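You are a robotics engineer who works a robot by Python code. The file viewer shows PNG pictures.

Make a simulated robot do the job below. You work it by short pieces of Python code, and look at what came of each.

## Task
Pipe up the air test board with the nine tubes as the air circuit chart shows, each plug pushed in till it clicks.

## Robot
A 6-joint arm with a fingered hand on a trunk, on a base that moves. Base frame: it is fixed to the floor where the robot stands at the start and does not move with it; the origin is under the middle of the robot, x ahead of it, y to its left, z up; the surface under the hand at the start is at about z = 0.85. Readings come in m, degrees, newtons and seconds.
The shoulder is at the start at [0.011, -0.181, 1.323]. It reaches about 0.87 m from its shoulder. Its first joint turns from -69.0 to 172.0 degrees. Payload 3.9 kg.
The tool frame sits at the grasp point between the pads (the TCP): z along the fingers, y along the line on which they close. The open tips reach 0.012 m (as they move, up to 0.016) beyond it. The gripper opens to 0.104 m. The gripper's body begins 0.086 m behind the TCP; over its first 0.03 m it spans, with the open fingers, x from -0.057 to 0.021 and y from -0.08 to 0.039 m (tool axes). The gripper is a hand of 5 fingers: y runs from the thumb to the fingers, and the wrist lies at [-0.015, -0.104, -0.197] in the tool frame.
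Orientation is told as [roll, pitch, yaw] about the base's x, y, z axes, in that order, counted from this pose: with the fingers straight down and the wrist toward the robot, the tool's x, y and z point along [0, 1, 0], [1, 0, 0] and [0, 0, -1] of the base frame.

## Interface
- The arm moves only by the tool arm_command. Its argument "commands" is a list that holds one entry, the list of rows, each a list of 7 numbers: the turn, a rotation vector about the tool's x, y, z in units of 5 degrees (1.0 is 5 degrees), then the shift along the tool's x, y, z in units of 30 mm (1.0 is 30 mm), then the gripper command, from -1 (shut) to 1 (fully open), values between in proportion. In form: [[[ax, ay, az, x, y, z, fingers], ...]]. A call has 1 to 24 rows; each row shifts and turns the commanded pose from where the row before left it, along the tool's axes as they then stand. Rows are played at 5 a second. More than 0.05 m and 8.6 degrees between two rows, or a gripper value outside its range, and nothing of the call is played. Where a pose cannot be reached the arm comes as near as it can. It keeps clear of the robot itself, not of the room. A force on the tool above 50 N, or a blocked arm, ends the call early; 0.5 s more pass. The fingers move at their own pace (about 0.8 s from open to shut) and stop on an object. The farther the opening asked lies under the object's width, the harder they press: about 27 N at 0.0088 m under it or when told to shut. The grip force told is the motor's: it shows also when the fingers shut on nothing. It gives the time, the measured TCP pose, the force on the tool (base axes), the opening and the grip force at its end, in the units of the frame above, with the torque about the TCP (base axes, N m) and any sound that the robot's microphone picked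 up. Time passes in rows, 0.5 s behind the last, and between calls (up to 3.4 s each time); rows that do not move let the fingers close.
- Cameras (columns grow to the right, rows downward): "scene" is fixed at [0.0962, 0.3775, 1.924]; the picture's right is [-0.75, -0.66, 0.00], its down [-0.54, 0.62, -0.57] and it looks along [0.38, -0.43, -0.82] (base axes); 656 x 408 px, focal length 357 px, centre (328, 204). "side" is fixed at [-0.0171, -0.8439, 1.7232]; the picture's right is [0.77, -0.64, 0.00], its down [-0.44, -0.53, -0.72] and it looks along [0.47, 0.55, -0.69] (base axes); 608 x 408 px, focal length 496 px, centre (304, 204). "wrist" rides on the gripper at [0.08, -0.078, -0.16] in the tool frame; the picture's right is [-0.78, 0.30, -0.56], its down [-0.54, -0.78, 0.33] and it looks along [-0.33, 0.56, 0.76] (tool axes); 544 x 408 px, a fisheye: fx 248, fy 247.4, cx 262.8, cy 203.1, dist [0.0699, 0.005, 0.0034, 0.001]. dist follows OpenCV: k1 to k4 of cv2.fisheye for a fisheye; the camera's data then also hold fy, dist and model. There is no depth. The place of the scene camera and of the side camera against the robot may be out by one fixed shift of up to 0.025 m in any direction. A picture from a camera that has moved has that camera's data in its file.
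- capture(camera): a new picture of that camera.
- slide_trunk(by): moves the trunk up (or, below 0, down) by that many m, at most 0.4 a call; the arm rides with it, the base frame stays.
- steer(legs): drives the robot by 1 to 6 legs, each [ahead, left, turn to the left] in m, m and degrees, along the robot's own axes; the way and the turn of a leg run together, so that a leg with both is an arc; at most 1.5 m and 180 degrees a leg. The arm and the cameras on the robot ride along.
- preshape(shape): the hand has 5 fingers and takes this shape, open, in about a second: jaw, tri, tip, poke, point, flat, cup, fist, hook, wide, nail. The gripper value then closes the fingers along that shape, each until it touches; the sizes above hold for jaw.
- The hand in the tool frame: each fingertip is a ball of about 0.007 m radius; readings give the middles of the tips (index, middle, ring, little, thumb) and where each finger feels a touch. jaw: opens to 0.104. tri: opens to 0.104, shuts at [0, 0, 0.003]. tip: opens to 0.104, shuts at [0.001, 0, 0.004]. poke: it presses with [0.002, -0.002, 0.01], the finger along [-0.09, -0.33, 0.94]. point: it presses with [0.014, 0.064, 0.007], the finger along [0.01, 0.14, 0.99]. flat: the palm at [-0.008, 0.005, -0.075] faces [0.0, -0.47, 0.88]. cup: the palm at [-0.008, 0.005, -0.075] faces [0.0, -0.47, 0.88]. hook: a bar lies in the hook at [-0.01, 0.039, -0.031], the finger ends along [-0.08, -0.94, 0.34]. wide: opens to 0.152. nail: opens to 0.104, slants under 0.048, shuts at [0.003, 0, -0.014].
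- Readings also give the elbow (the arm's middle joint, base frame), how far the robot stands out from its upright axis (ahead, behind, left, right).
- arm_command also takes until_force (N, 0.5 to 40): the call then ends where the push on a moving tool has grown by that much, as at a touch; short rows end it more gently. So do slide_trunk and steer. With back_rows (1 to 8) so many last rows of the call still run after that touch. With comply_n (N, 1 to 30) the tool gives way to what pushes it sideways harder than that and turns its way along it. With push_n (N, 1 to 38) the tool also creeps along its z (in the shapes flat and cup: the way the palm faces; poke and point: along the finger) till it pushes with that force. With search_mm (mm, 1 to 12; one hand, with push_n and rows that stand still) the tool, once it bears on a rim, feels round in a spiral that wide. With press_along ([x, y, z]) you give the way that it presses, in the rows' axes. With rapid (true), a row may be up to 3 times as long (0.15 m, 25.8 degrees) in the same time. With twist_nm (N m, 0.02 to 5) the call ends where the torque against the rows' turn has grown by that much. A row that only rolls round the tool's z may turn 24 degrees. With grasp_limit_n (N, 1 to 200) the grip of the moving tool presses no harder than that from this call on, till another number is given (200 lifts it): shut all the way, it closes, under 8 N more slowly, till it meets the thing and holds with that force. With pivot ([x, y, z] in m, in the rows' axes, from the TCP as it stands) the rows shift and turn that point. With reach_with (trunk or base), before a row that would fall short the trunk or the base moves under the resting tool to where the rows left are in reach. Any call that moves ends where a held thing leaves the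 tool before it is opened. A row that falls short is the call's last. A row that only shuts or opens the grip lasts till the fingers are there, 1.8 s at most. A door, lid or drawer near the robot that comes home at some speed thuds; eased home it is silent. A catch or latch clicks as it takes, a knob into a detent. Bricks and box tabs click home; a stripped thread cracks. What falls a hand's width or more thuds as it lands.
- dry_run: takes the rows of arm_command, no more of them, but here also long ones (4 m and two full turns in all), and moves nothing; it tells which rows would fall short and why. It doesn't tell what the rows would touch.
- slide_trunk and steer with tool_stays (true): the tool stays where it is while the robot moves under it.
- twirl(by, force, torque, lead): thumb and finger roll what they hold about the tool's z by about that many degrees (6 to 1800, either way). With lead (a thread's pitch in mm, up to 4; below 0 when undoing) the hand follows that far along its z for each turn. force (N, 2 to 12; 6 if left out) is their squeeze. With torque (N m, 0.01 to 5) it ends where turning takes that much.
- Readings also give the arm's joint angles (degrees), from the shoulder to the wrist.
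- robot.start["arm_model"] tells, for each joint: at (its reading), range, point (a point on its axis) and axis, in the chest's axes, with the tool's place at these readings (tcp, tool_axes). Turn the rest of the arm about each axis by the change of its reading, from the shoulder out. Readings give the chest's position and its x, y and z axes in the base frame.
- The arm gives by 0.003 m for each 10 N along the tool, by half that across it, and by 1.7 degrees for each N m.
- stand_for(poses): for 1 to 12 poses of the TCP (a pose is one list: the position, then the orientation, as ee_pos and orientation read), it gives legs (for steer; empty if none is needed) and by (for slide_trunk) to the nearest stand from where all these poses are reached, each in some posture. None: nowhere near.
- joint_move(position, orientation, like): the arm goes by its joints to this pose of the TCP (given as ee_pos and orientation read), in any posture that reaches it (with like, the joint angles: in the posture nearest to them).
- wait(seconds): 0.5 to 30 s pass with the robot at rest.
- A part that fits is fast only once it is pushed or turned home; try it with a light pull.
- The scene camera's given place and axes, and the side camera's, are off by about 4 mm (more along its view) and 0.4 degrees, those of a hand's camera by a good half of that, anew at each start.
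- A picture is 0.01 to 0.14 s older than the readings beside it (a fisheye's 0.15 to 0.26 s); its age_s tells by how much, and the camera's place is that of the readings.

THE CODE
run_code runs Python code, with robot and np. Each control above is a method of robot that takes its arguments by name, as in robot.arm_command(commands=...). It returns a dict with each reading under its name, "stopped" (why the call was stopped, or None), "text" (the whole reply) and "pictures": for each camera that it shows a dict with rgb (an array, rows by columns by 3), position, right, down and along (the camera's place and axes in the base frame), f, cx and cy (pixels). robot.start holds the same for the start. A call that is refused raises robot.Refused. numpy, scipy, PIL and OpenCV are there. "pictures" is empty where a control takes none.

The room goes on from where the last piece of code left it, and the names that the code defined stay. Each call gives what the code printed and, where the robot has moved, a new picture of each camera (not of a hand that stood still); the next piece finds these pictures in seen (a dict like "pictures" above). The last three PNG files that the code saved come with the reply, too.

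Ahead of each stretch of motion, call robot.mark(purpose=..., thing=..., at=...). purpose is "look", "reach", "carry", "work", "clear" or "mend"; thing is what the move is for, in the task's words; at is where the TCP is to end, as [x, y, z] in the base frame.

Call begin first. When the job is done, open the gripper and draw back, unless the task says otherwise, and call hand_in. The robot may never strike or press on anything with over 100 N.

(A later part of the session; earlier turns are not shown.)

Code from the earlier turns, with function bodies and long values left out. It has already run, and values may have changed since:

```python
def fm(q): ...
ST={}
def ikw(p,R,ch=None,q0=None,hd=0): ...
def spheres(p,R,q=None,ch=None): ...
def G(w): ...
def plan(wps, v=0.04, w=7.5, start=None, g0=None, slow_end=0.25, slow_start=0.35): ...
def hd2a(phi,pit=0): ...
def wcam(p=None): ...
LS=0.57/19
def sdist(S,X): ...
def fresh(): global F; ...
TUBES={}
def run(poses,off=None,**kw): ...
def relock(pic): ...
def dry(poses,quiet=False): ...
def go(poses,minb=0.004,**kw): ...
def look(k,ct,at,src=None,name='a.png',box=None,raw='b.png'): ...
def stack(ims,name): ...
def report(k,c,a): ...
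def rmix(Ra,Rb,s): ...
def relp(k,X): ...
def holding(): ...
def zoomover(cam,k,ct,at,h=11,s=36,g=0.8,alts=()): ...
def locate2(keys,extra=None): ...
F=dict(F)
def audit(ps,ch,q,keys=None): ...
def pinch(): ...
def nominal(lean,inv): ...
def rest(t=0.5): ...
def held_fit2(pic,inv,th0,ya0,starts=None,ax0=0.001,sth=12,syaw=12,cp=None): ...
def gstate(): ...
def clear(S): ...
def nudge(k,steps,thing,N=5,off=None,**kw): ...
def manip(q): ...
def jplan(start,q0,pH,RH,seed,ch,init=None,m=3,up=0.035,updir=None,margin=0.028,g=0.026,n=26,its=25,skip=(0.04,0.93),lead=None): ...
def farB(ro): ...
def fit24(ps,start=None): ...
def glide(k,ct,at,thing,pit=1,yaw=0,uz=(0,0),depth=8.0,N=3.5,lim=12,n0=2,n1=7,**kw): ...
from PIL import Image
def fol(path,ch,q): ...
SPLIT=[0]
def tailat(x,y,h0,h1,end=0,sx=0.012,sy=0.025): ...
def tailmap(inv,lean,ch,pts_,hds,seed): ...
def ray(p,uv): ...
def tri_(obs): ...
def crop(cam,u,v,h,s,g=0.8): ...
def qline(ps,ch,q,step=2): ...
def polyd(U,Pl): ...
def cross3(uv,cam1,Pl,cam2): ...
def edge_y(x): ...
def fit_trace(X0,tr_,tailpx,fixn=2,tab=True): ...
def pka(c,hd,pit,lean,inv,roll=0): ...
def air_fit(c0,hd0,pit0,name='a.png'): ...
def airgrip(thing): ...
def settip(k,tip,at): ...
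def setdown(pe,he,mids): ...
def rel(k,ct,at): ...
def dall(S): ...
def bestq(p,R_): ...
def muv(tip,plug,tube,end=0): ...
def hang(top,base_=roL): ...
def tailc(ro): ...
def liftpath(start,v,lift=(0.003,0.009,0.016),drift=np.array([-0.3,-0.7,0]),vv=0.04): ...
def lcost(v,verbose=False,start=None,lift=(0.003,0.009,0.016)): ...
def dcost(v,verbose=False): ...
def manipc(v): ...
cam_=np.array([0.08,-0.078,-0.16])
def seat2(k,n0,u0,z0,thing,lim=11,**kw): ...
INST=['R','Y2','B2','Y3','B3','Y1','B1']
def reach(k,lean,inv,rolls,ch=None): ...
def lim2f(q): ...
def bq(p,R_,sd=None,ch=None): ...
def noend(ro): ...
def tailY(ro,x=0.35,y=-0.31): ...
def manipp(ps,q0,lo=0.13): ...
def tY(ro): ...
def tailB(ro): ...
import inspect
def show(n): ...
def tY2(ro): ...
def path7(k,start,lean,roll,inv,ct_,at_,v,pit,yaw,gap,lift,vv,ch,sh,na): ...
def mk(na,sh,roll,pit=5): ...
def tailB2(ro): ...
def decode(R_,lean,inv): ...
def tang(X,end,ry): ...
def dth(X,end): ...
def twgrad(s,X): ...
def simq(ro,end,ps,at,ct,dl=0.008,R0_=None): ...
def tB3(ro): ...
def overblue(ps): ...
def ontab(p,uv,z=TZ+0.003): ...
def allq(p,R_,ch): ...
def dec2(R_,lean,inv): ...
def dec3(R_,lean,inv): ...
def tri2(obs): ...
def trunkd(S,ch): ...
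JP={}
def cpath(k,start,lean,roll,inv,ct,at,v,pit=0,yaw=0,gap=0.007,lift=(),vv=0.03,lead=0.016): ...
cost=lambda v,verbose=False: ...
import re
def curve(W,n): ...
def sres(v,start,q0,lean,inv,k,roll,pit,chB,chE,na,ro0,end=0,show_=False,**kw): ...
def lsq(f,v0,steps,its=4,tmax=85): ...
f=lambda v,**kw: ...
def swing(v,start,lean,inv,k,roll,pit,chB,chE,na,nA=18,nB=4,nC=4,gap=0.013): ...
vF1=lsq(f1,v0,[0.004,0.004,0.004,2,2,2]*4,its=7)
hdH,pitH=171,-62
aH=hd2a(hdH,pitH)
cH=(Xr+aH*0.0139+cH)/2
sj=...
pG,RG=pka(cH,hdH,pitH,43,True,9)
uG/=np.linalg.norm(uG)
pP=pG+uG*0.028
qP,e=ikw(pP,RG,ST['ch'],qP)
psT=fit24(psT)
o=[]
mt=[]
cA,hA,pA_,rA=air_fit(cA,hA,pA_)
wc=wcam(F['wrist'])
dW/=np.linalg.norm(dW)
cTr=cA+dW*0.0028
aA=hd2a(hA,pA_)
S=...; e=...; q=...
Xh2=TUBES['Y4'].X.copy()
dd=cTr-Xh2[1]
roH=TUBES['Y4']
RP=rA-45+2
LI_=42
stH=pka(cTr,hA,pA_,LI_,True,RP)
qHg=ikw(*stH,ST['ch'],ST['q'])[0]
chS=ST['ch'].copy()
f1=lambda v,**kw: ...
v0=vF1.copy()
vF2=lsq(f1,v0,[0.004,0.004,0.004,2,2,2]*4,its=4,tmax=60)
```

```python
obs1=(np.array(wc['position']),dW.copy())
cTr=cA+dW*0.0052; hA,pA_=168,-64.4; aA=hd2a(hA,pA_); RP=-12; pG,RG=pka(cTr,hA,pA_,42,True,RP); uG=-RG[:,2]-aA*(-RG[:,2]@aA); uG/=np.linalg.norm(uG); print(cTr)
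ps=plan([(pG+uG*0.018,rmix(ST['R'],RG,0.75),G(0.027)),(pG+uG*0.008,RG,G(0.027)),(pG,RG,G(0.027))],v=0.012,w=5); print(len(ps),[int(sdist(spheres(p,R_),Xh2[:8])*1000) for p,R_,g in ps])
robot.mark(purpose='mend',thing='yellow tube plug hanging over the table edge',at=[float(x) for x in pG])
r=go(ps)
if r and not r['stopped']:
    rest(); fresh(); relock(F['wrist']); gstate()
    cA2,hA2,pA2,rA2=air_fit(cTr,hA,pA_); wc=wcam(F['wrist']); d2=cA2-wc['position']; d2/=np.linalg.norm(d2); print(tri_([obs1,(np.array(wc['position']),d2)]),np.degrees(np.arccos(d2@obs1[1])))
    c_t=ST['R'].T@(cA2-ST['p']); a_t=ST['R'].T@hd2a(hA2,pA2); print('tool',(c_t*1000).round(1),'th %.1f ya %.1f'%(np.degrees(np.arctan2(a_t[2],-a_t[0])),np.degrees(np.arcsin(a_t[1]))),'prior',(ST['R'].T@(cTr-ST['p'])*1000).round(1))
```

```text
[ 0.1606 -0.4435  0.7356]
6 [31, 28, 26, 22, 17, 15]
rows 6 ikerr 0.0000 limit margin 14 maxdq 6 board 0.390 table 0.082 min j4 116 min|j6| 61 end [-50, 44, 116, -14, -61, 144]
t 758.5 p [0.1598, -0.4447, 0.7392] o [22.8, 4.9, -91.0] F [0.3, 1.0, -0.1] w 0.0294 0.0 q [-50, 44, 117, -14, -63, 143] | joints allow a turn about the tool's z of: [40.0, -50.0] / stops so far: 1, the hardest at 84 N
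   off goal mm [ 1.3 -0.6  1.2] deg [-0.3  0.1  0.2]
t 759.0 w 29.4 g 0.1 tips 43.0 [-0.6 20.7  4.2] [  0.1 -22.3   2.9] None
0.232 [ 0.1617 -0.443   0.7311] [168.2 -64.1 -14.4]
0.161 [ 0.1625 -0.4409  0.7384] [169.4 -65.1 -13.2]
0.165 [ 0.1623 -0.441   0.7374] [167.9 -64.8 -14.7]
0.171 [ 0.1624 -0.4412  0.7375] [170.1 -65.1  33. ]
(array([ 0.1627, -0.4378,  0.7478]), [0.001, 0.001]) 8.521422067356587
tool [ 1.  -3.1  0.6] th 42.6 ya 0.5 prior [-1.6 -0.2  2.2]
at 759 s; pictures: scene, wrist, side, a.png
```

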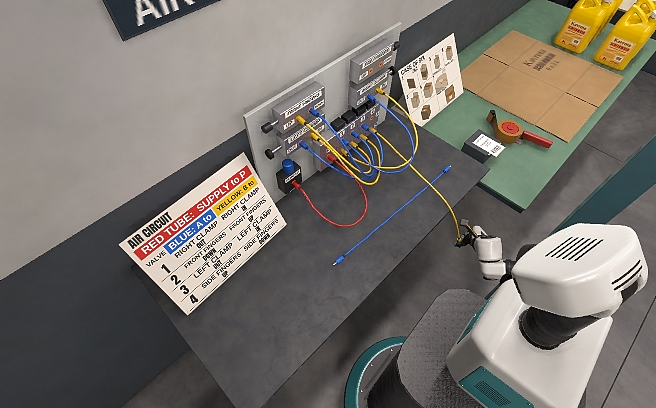

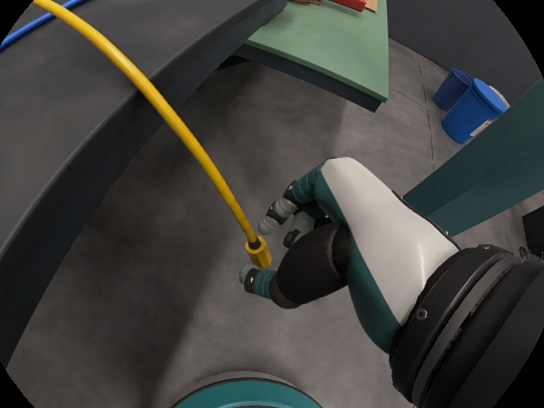

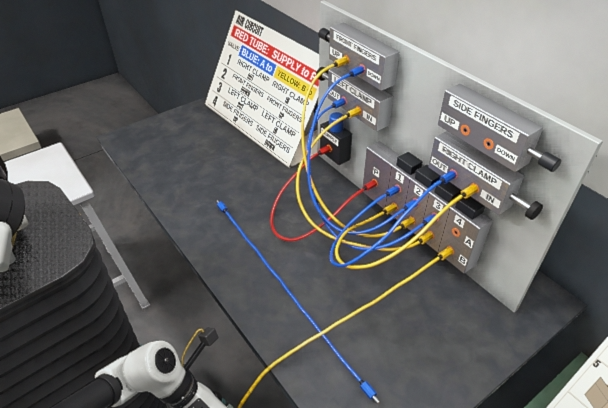

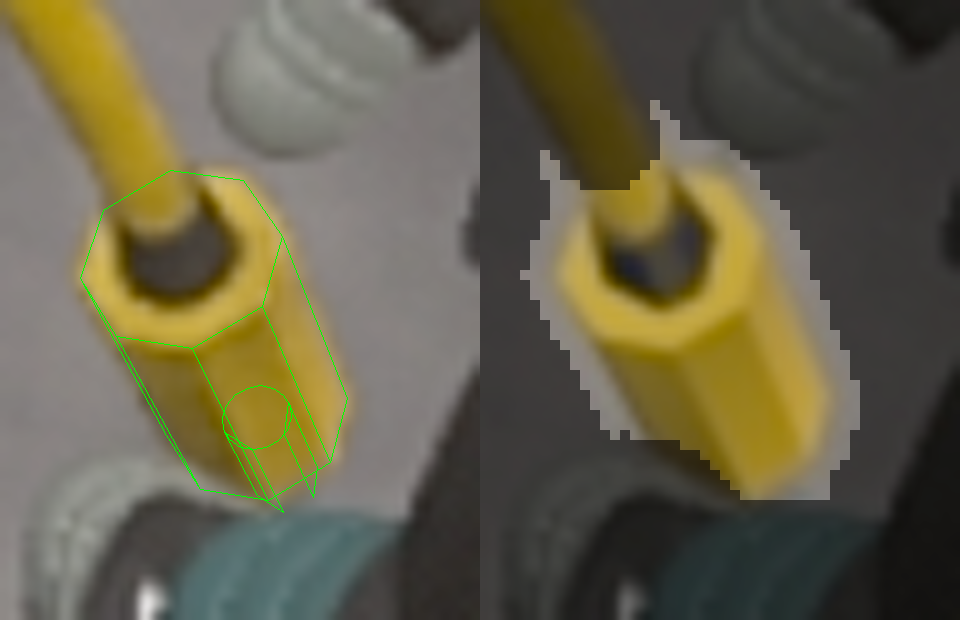

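```python
pG2=ST['p']+ST['R']@np.array([-0.0002,-0.0012,-0.0002]); RG2=ST['R'].copy()
ps=[(pG2,RG2,G(w_)) for w_ in (0.022,0.0175,0.0135)]+[(pG2,RG2,-1),(pG2,RG2,-1)]
robot.mark(purpose='mend',thing='yellow tube plug hanging over the table edge',at=[float(x) for x in pG2])
r=run(ps,grasp_limit_n=10); gstate()
def offs():
    r=ST['r']; m=re.search(r'touch: (.*)',r['text']); v=re.findall(r'\[(-?[\d.e-]+), (-?[\d.e-]+), (-?[\d.e-]+)\]',m.group(1)) if m else []; f=np.array(r['fingertips'])*1000
    return None if len(v)!=2 else ((np.array(v,float)*1000-f[[0,4]]).mean(0)[[0,2]]).round(1)
print(offs()); rest(); gstate(); print(offs()); fresh(); (ct,at),im=held_fit2(F['wrist'],True,42,0,cp=pinch()); stack([im],'b.png'); print(ct*1000,at)
```

```text
t 760.9 p [0.1592, -0.4438, 0.7385] o [22.8, 4.9, -91.0] F [-0.1, 0.7, -0.3] w 0.0158 10.1 q [-50, 44, 117, -15, -63, 143] | mean force: [-0.03, 0.21, -0.1] / touch: [[0.0013, 0.0077, 0.0033], -, -, -, [0.0008, -0.0075, 0.0017]] / joints allow a turn about the tool's z of: [40.0, -50.0] / stops so far: 1, the hardest at 84 N
   off goal mm [-1.8 -1.1  0.1] deg [-0.   0.1  0.1]
t 760.9 w 15.8 g 10.1 tips 25.5 [ 0.6 12.5  3.6] [  0.2 -13.    1.3] [[0.0013, 0.0077, 0.0033], -, -, -, [0.0008, -0.0075, 0.0017]]
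[0.7 0. ]
t 761.4 w 15.8 g 9.8 tips 25.5 [ 0.6 12.5  3.6] [  0.2 -13.    1.3] [[0.0007, 0.0086, 0.0024], -, -, -, [0.0013, -0.0068, 0.0024]]
[ 0.6 -0.1]
held [ 0.7  0.7  0.3 41.9 -0.6 38.6] cost 0.187 [(1.0, 42.5, 0.2), (1.01, 41.3, -1.4), (1.04, 41.0, -0.9), (1.2, 40.7, 0.7)]
[0.7144 0.712  0.2833] [-0.7446 -0.0097  0.6675]
at 761 s; pictures: scene, wrist, side, b.png
```

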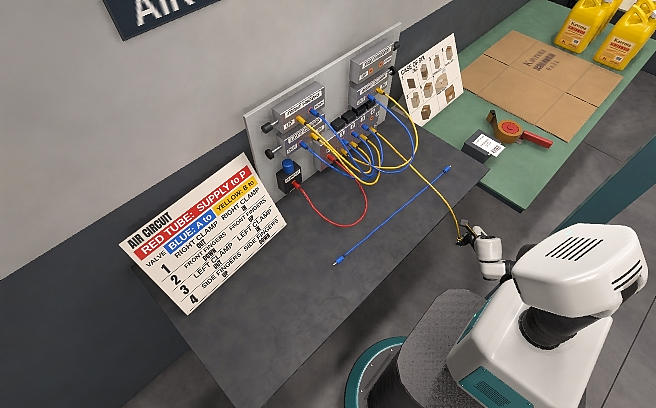

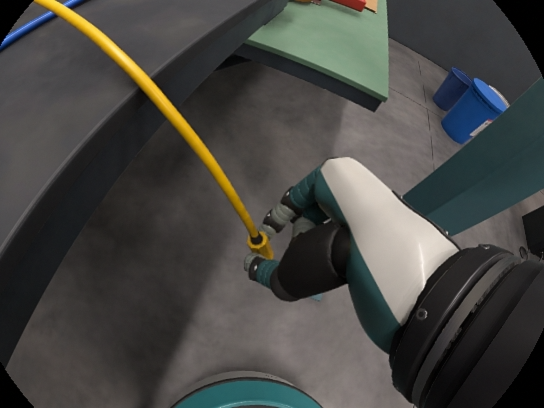

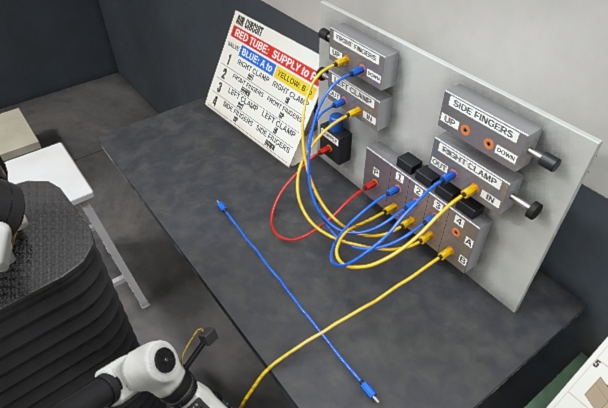

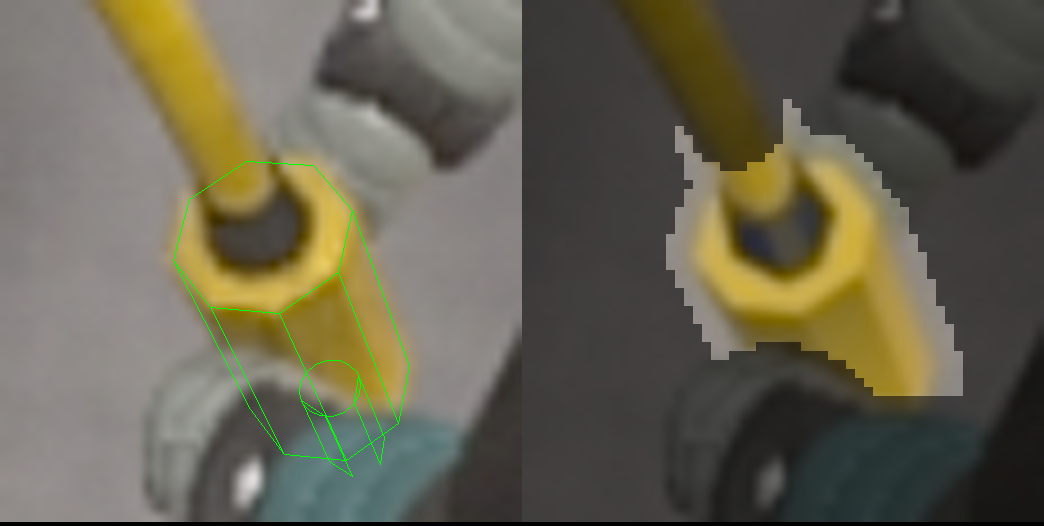

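```python
JP.clear(); SPLIT[0]=0; ctC,atC=nominal(42,True)
ps=cpath('SD',(ST['p'],ST['R']),42,-88,True,ctC,atC,vF2,5,0,0.013,(),0.035); print(len(ps)); audit(ps,ST['ch'],ST['q'],keys=INST)
q=ST['q'].copy(); mt=[]
for p,R_,g in ps: q,e=ikw(p,R_,ST['ch'],q); S=spheres(p,R_,q,ST['ch']); mt.append((trunkd(S,ST['ch']).min(),manip(q)))
print(np.min(mt,0)); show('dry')
okd=dry(ps,True); print(okd)
if okd and np.min(mt,0)[1]>0.12:
    robot.mark(purpose='carry',thing='yellow tube plug to SIDE FINGERS DOWN',at=ps[-1][0].tolist())
    r=go(ps,grasp_limit_n=11); gstate(); print(offs())
    if r and holding():
        rest(); fresh(); gstate(); print(offs()); locate2(['SD','SU','A4'])
        (ct,at),im=held_fit2(F['wrist'],True,42,0,cp=pinch()); stack([im],'b.png'); report('SD',ct,at); look('SD',ct,at,F)
```

```text
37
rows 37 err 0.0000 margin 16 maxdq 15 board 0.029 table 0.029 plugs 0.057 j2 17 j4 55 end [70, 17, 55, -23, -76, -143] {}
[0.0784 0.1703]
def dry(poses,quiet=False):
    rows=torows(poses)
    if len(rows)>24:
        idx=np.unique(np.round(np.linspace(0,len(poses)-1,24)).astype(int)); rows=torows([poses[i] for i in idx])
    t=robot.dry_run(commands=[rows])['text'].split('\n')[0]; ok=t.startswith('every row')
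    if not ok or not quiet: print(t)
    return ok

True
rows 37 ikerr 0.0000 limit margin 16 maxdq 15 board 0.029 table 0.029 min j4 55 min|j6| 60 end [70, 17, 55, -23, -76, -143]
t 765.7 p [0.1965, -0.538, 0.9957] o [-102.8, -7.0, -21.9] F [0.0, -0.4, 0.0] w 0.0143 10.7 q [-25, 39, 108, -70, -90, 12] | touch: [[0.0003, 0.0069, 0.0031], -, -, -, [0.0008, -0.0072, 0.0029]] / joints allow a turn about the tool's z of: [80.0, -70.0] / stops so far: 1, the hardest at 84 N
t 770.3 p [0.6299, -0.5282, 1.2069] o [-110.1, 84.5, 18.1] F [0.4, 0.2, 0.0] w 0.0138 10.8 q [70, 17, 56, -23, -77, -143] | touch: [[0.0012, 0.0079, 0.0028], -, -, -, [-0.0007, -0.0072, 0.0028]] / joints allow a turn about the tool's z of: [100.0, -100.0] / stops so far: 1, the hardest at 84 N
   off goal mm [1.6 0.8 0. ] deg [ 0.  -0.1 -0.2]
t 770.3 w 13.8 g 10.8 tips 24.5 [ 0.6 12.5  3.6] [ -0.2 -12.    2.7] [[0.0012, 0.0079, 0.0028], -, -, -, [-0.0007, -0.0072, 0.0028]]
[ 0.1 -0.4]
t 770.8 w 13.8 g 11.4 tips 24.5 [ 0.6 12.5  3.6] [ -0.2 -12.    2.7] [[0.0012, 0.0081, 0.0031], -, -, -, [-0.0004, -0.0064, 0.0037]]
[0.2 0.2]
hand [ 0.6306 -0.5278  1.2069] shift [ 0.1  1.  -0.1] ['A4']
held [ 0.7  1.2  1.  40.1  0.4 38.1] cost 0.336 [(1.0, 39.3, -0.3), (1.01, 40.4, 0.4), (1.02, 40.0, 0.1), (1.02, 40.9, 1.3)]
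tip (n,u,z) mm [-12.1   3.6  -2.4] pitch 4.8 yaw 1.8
at 771 s; pictures: scene, wrist, side, b.png, a.png
```

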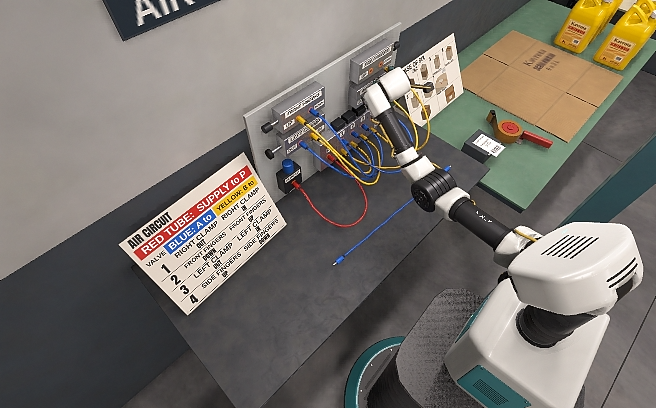

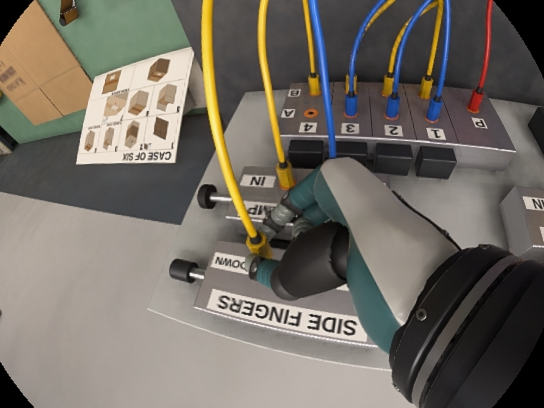

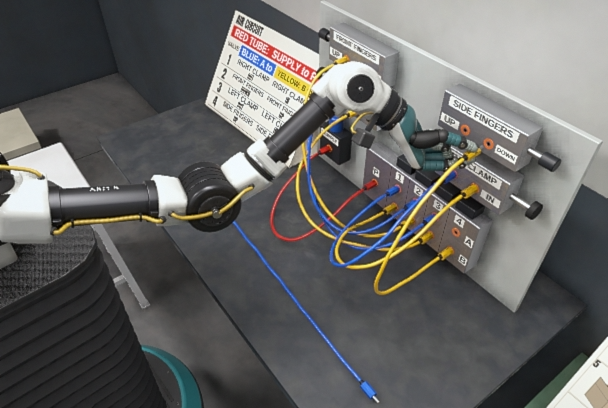

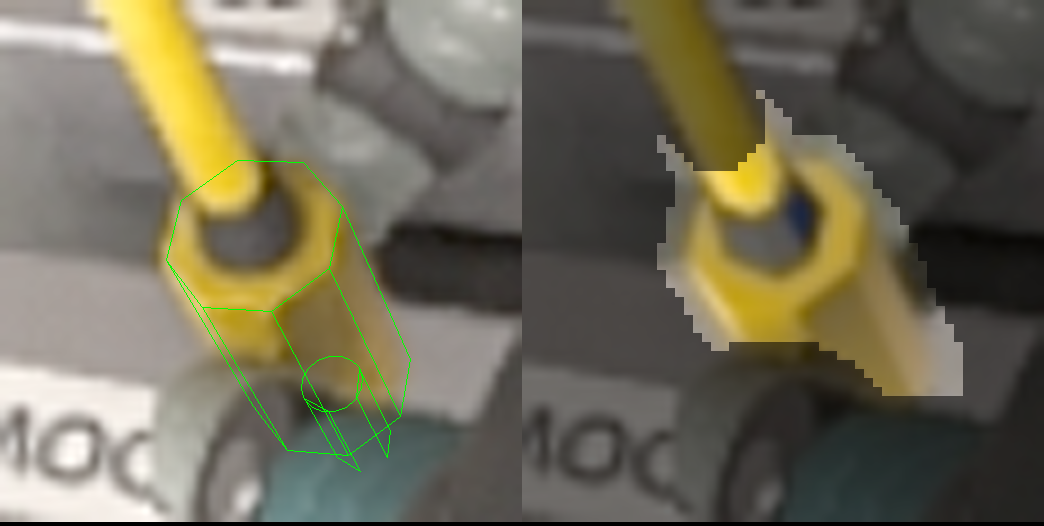

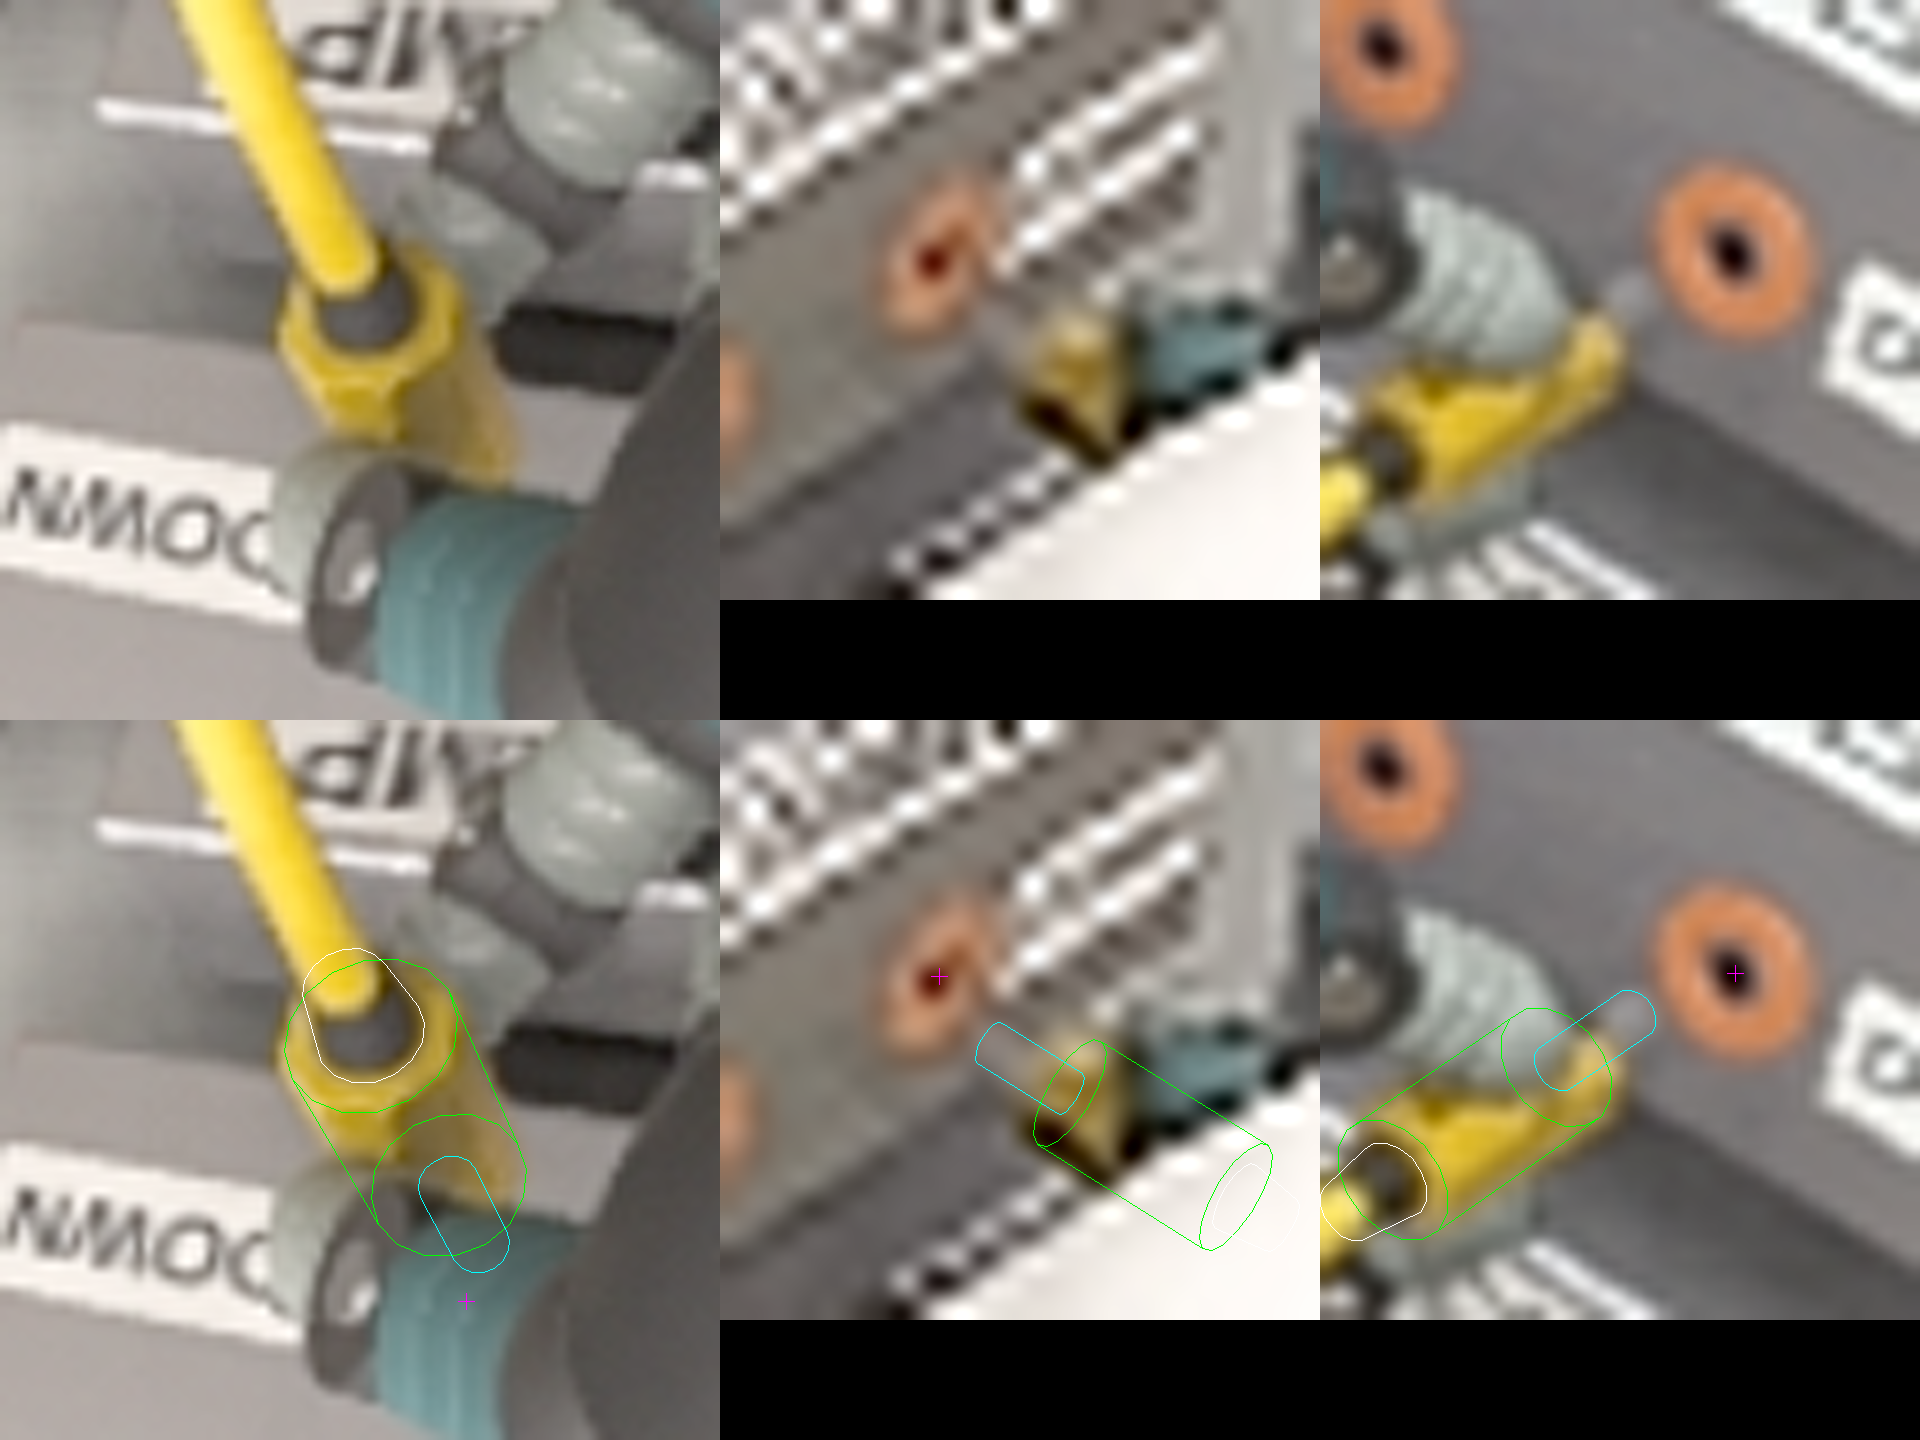

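```python
rv=(ct-cam_)/np.linalg.norm(ct-cam_); c4=ct+rv*0.0028; report('SD',c4,at); print(c4*1000)
A_=zoomover('side','SD',c4,at,h=20,s=22,g=0.9); B_=zoomover('scene','SD',c4,at,h=11,s=40,g=0.9)
Image.fromarray(A_).save('a.png'); Image.fromarray(B_).save('b.png')
```

```text
tip (n,u,z) mm [-9.7  2.7 -3.3] pitch 4.8 yaw 1.8
[-0.3888  2.3078  3.2909]
at 771 s; pictures: a.png, b.png
```

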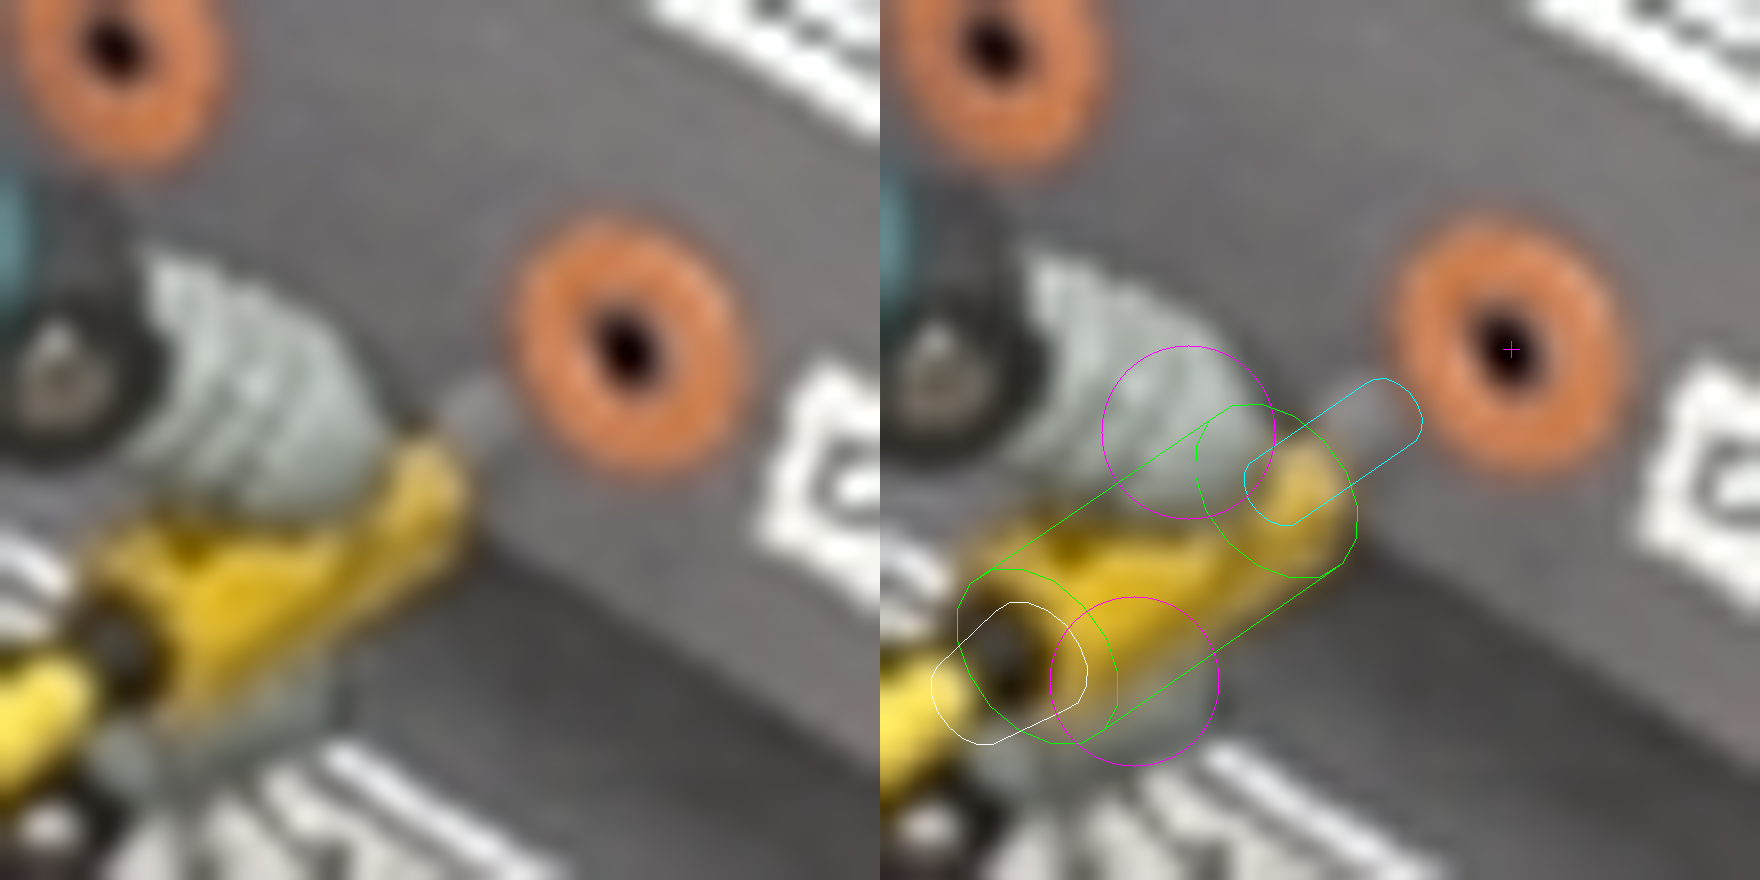

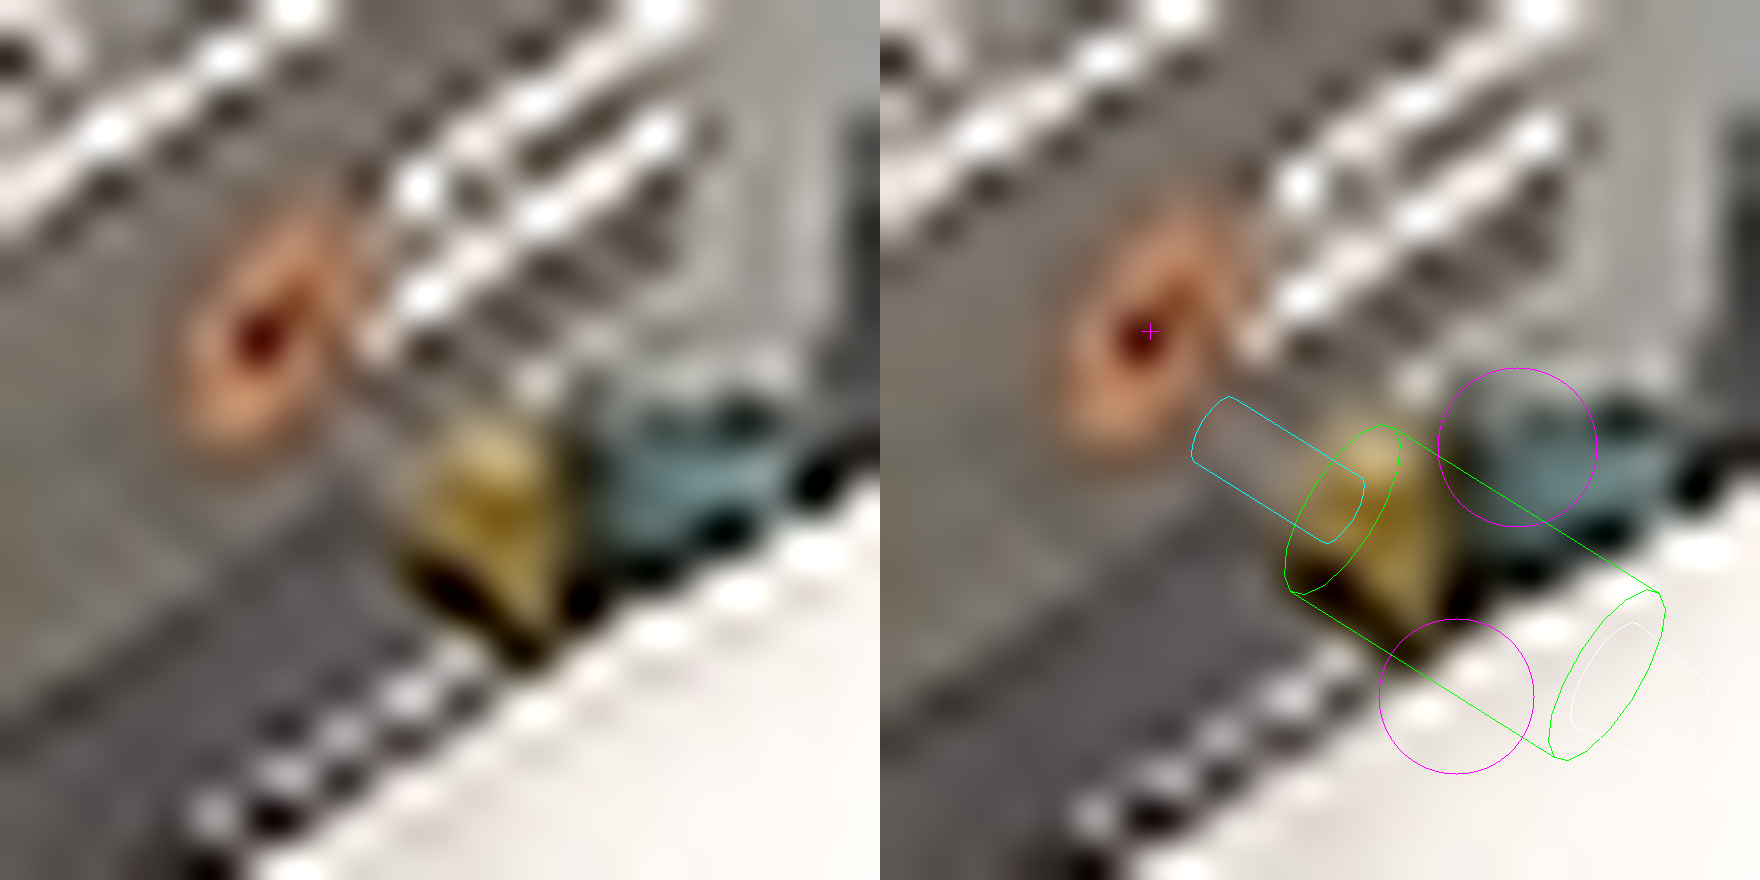

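```python
ct=settip('SD',(-10.3,2.5,-2.7),at)
r=glide('SD',ct,at,'yellow plug into SIDE FINGERS DOWN',pit=1.5,depth=8,N=4,lim=12,n0=3,n1=7); gstate()
rest(); fresh(); report('SD',ct,at); look('SD',ct,at,F); print(ST['r']['wrist_force'])
```

```text
rows 10 ikerr 0.0000 limit margin 29 maxdq 4 board 0.007 table 0.244 min j4 40 min|j6| 73 end [78, 15, 40, -27, -73, -141]
t 773.6 p [0.6449, -0.531, 1.2099] o [-81.6, 87.2, 45.1] F [-2.1, 0.6, -1.9] w 0.0141 11.8 q [77, 15, 43, -27, -74, -142] | touch: [[0.0022, 0.0081, 0.0022], -, -, -, [0.0021, -0.0072, 0.0029]] / joints allow a turn about the tool's z of: [110.0, -30.0] / stops so far: 1, the hardest at 84 N / stopped in row 10: the force on the tool changed by as much as was asked; the commanded pose now lies on the row's line, as far along as the tool got
   off goal mm [-3.9 -0.5 -1.4] deg [0.1 0.  0.2]
t 773.6 w 14.1 g 11.8 tips 24.4 [ 2.  11.9  4.1] [  0.6 -12.5   2.7] [[0.0022, 0.0081, 0.0022], -, -, -, [0.0021, -0.0072, 0.0029]]
tip (n,u,z) mm [ 4.1 -0.8 -1.4] pitch 1.4 yaw 0.1
[-1.9, -0.2, -0.9]
at 774 s; pictures: scene, wrist, side, a.png
```

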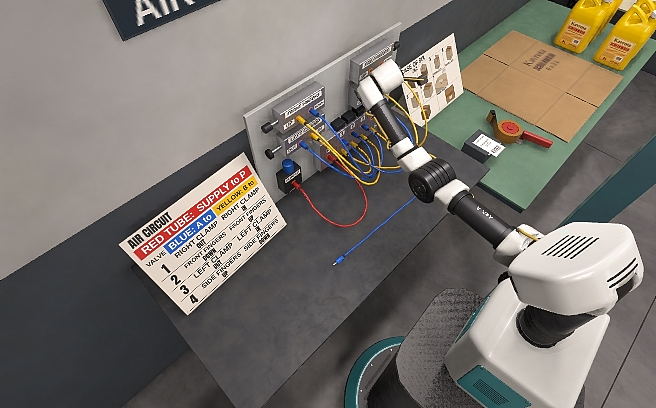

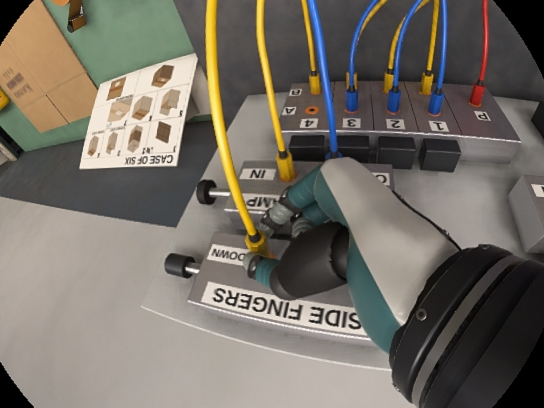

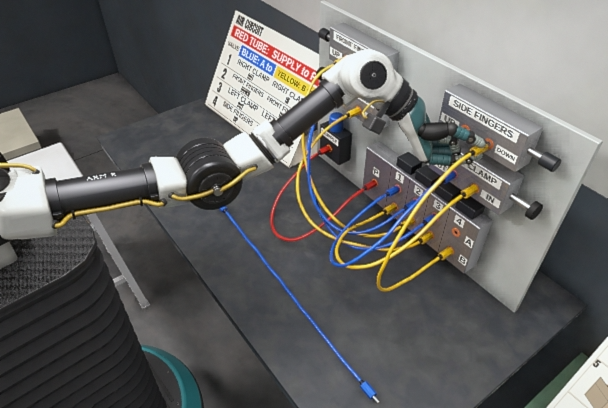

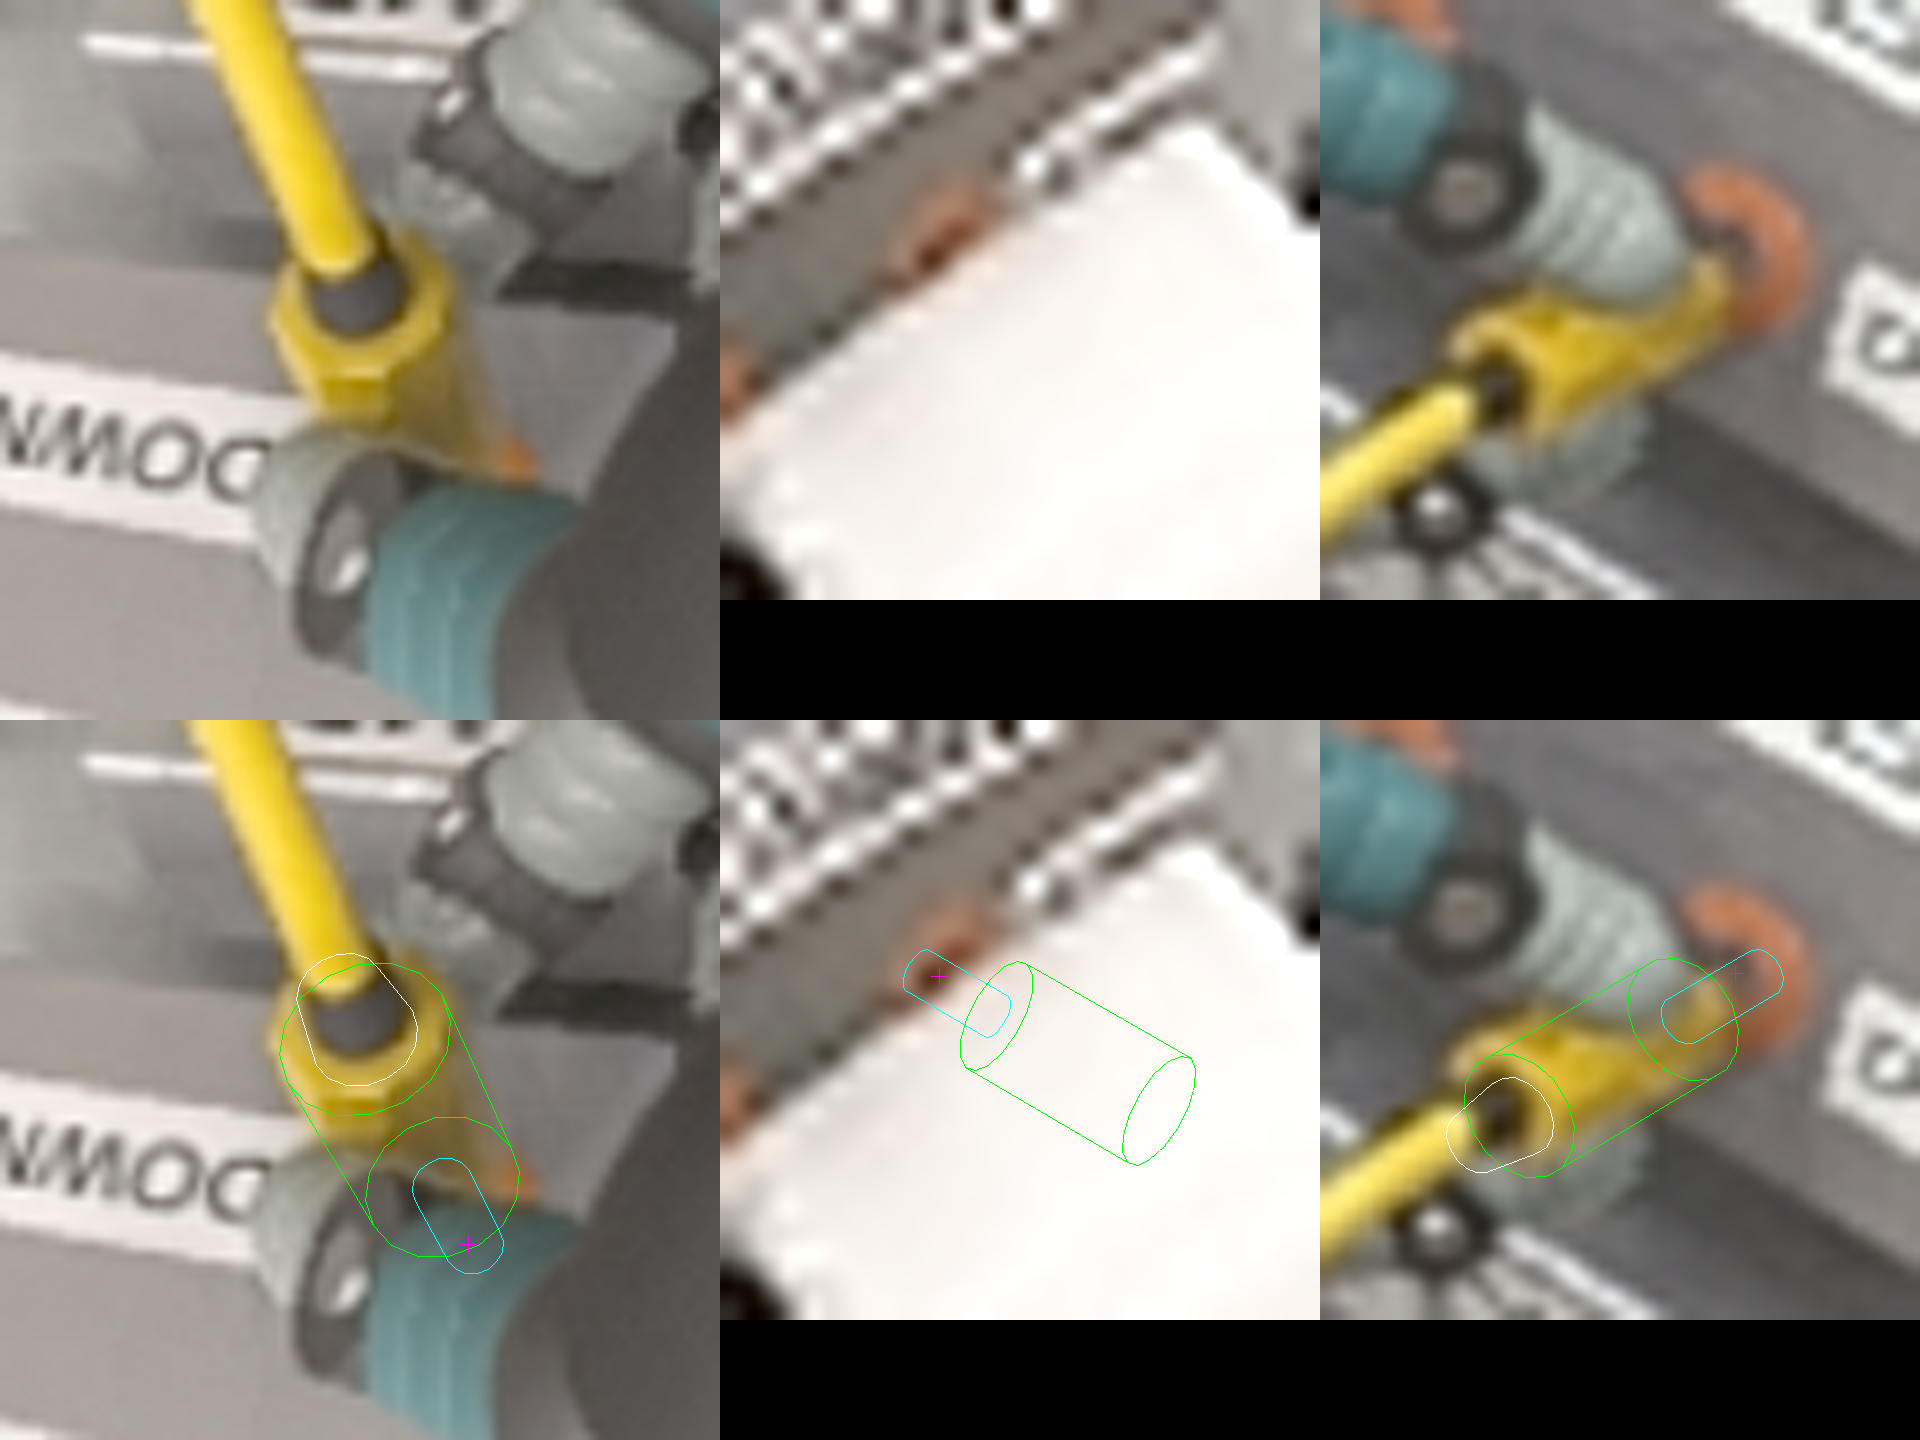

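```python
r=nudge('SD',[(1.2,0,0.2),(2.4,0,0.4),(3.6,0,0.5),(4.4,0,0.5)],'yellow plug into SIDE FINGERS DOWN',N=4,grasp_limit_n=12); gstate()
rest(); fresh(); print(ST['r']['wrist_force'],relp('SD',ST['p']+ST['R']@pinch()))
(c3,a3),im=held_fit2(F['wrist'],True,40,0,cp=pinch()); rv=(c3-cam_)/np.linalg.norm(c3-cam_); c4=c3+rv*0.0025; report('SD',c4,a3); Image.fromarray(zoomover('side','SD',c4,a3,h=20,s=22,g=0.9)).save('a.png')
```

```text
t 775.3 p [0.6485, -0.5331, 1.2113] o [-79.6, 87.4, 46.9] F [-4.0, 0.2, -0.9] w 0.0142 11.9 q [78, 15, 40, -27, -73, -141] | touch: [[0.0018, 0.0079, 0.0038], -, -, -, [0.0022, -0.0073, 0.0028]] / joints allow a turn about the tool's z of: [110.0, -30.0] / stops so far: 1, the hardest at 84 N
   off goal mm [-0.8 -1.7  0.9] deg [ 0.   0.1 -0.1]
moved [ 3.7 -1.8  1.4]
t 775.3 w 14.2 g 11.9 tips 23.8 [ 2.  11.9  4.1] [  2.1 -11.9   2.3] [[0.0018, 0.0079, 0.0038], -, -, -, [0.0022, -0.0073, 0.0028]]
[-3.4, 1.2, -2.2] [-21.  -4.   1.]
held [ 0.9  1.5  2.5 35.7 -3.4 -7.2] cost 0.408 [(1.0, 35.7, -4.0), (1.0, 36.7, -0.5), (1.01, 34.5, -5.5), (1.54, 47.2, 8.3)]
tip (n,u,z) mm [ 8.9 -1.3  1.1] pitch 5.2 yaw 4.6
at 776 s; pictures: scene, wrist, side, a.png
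```

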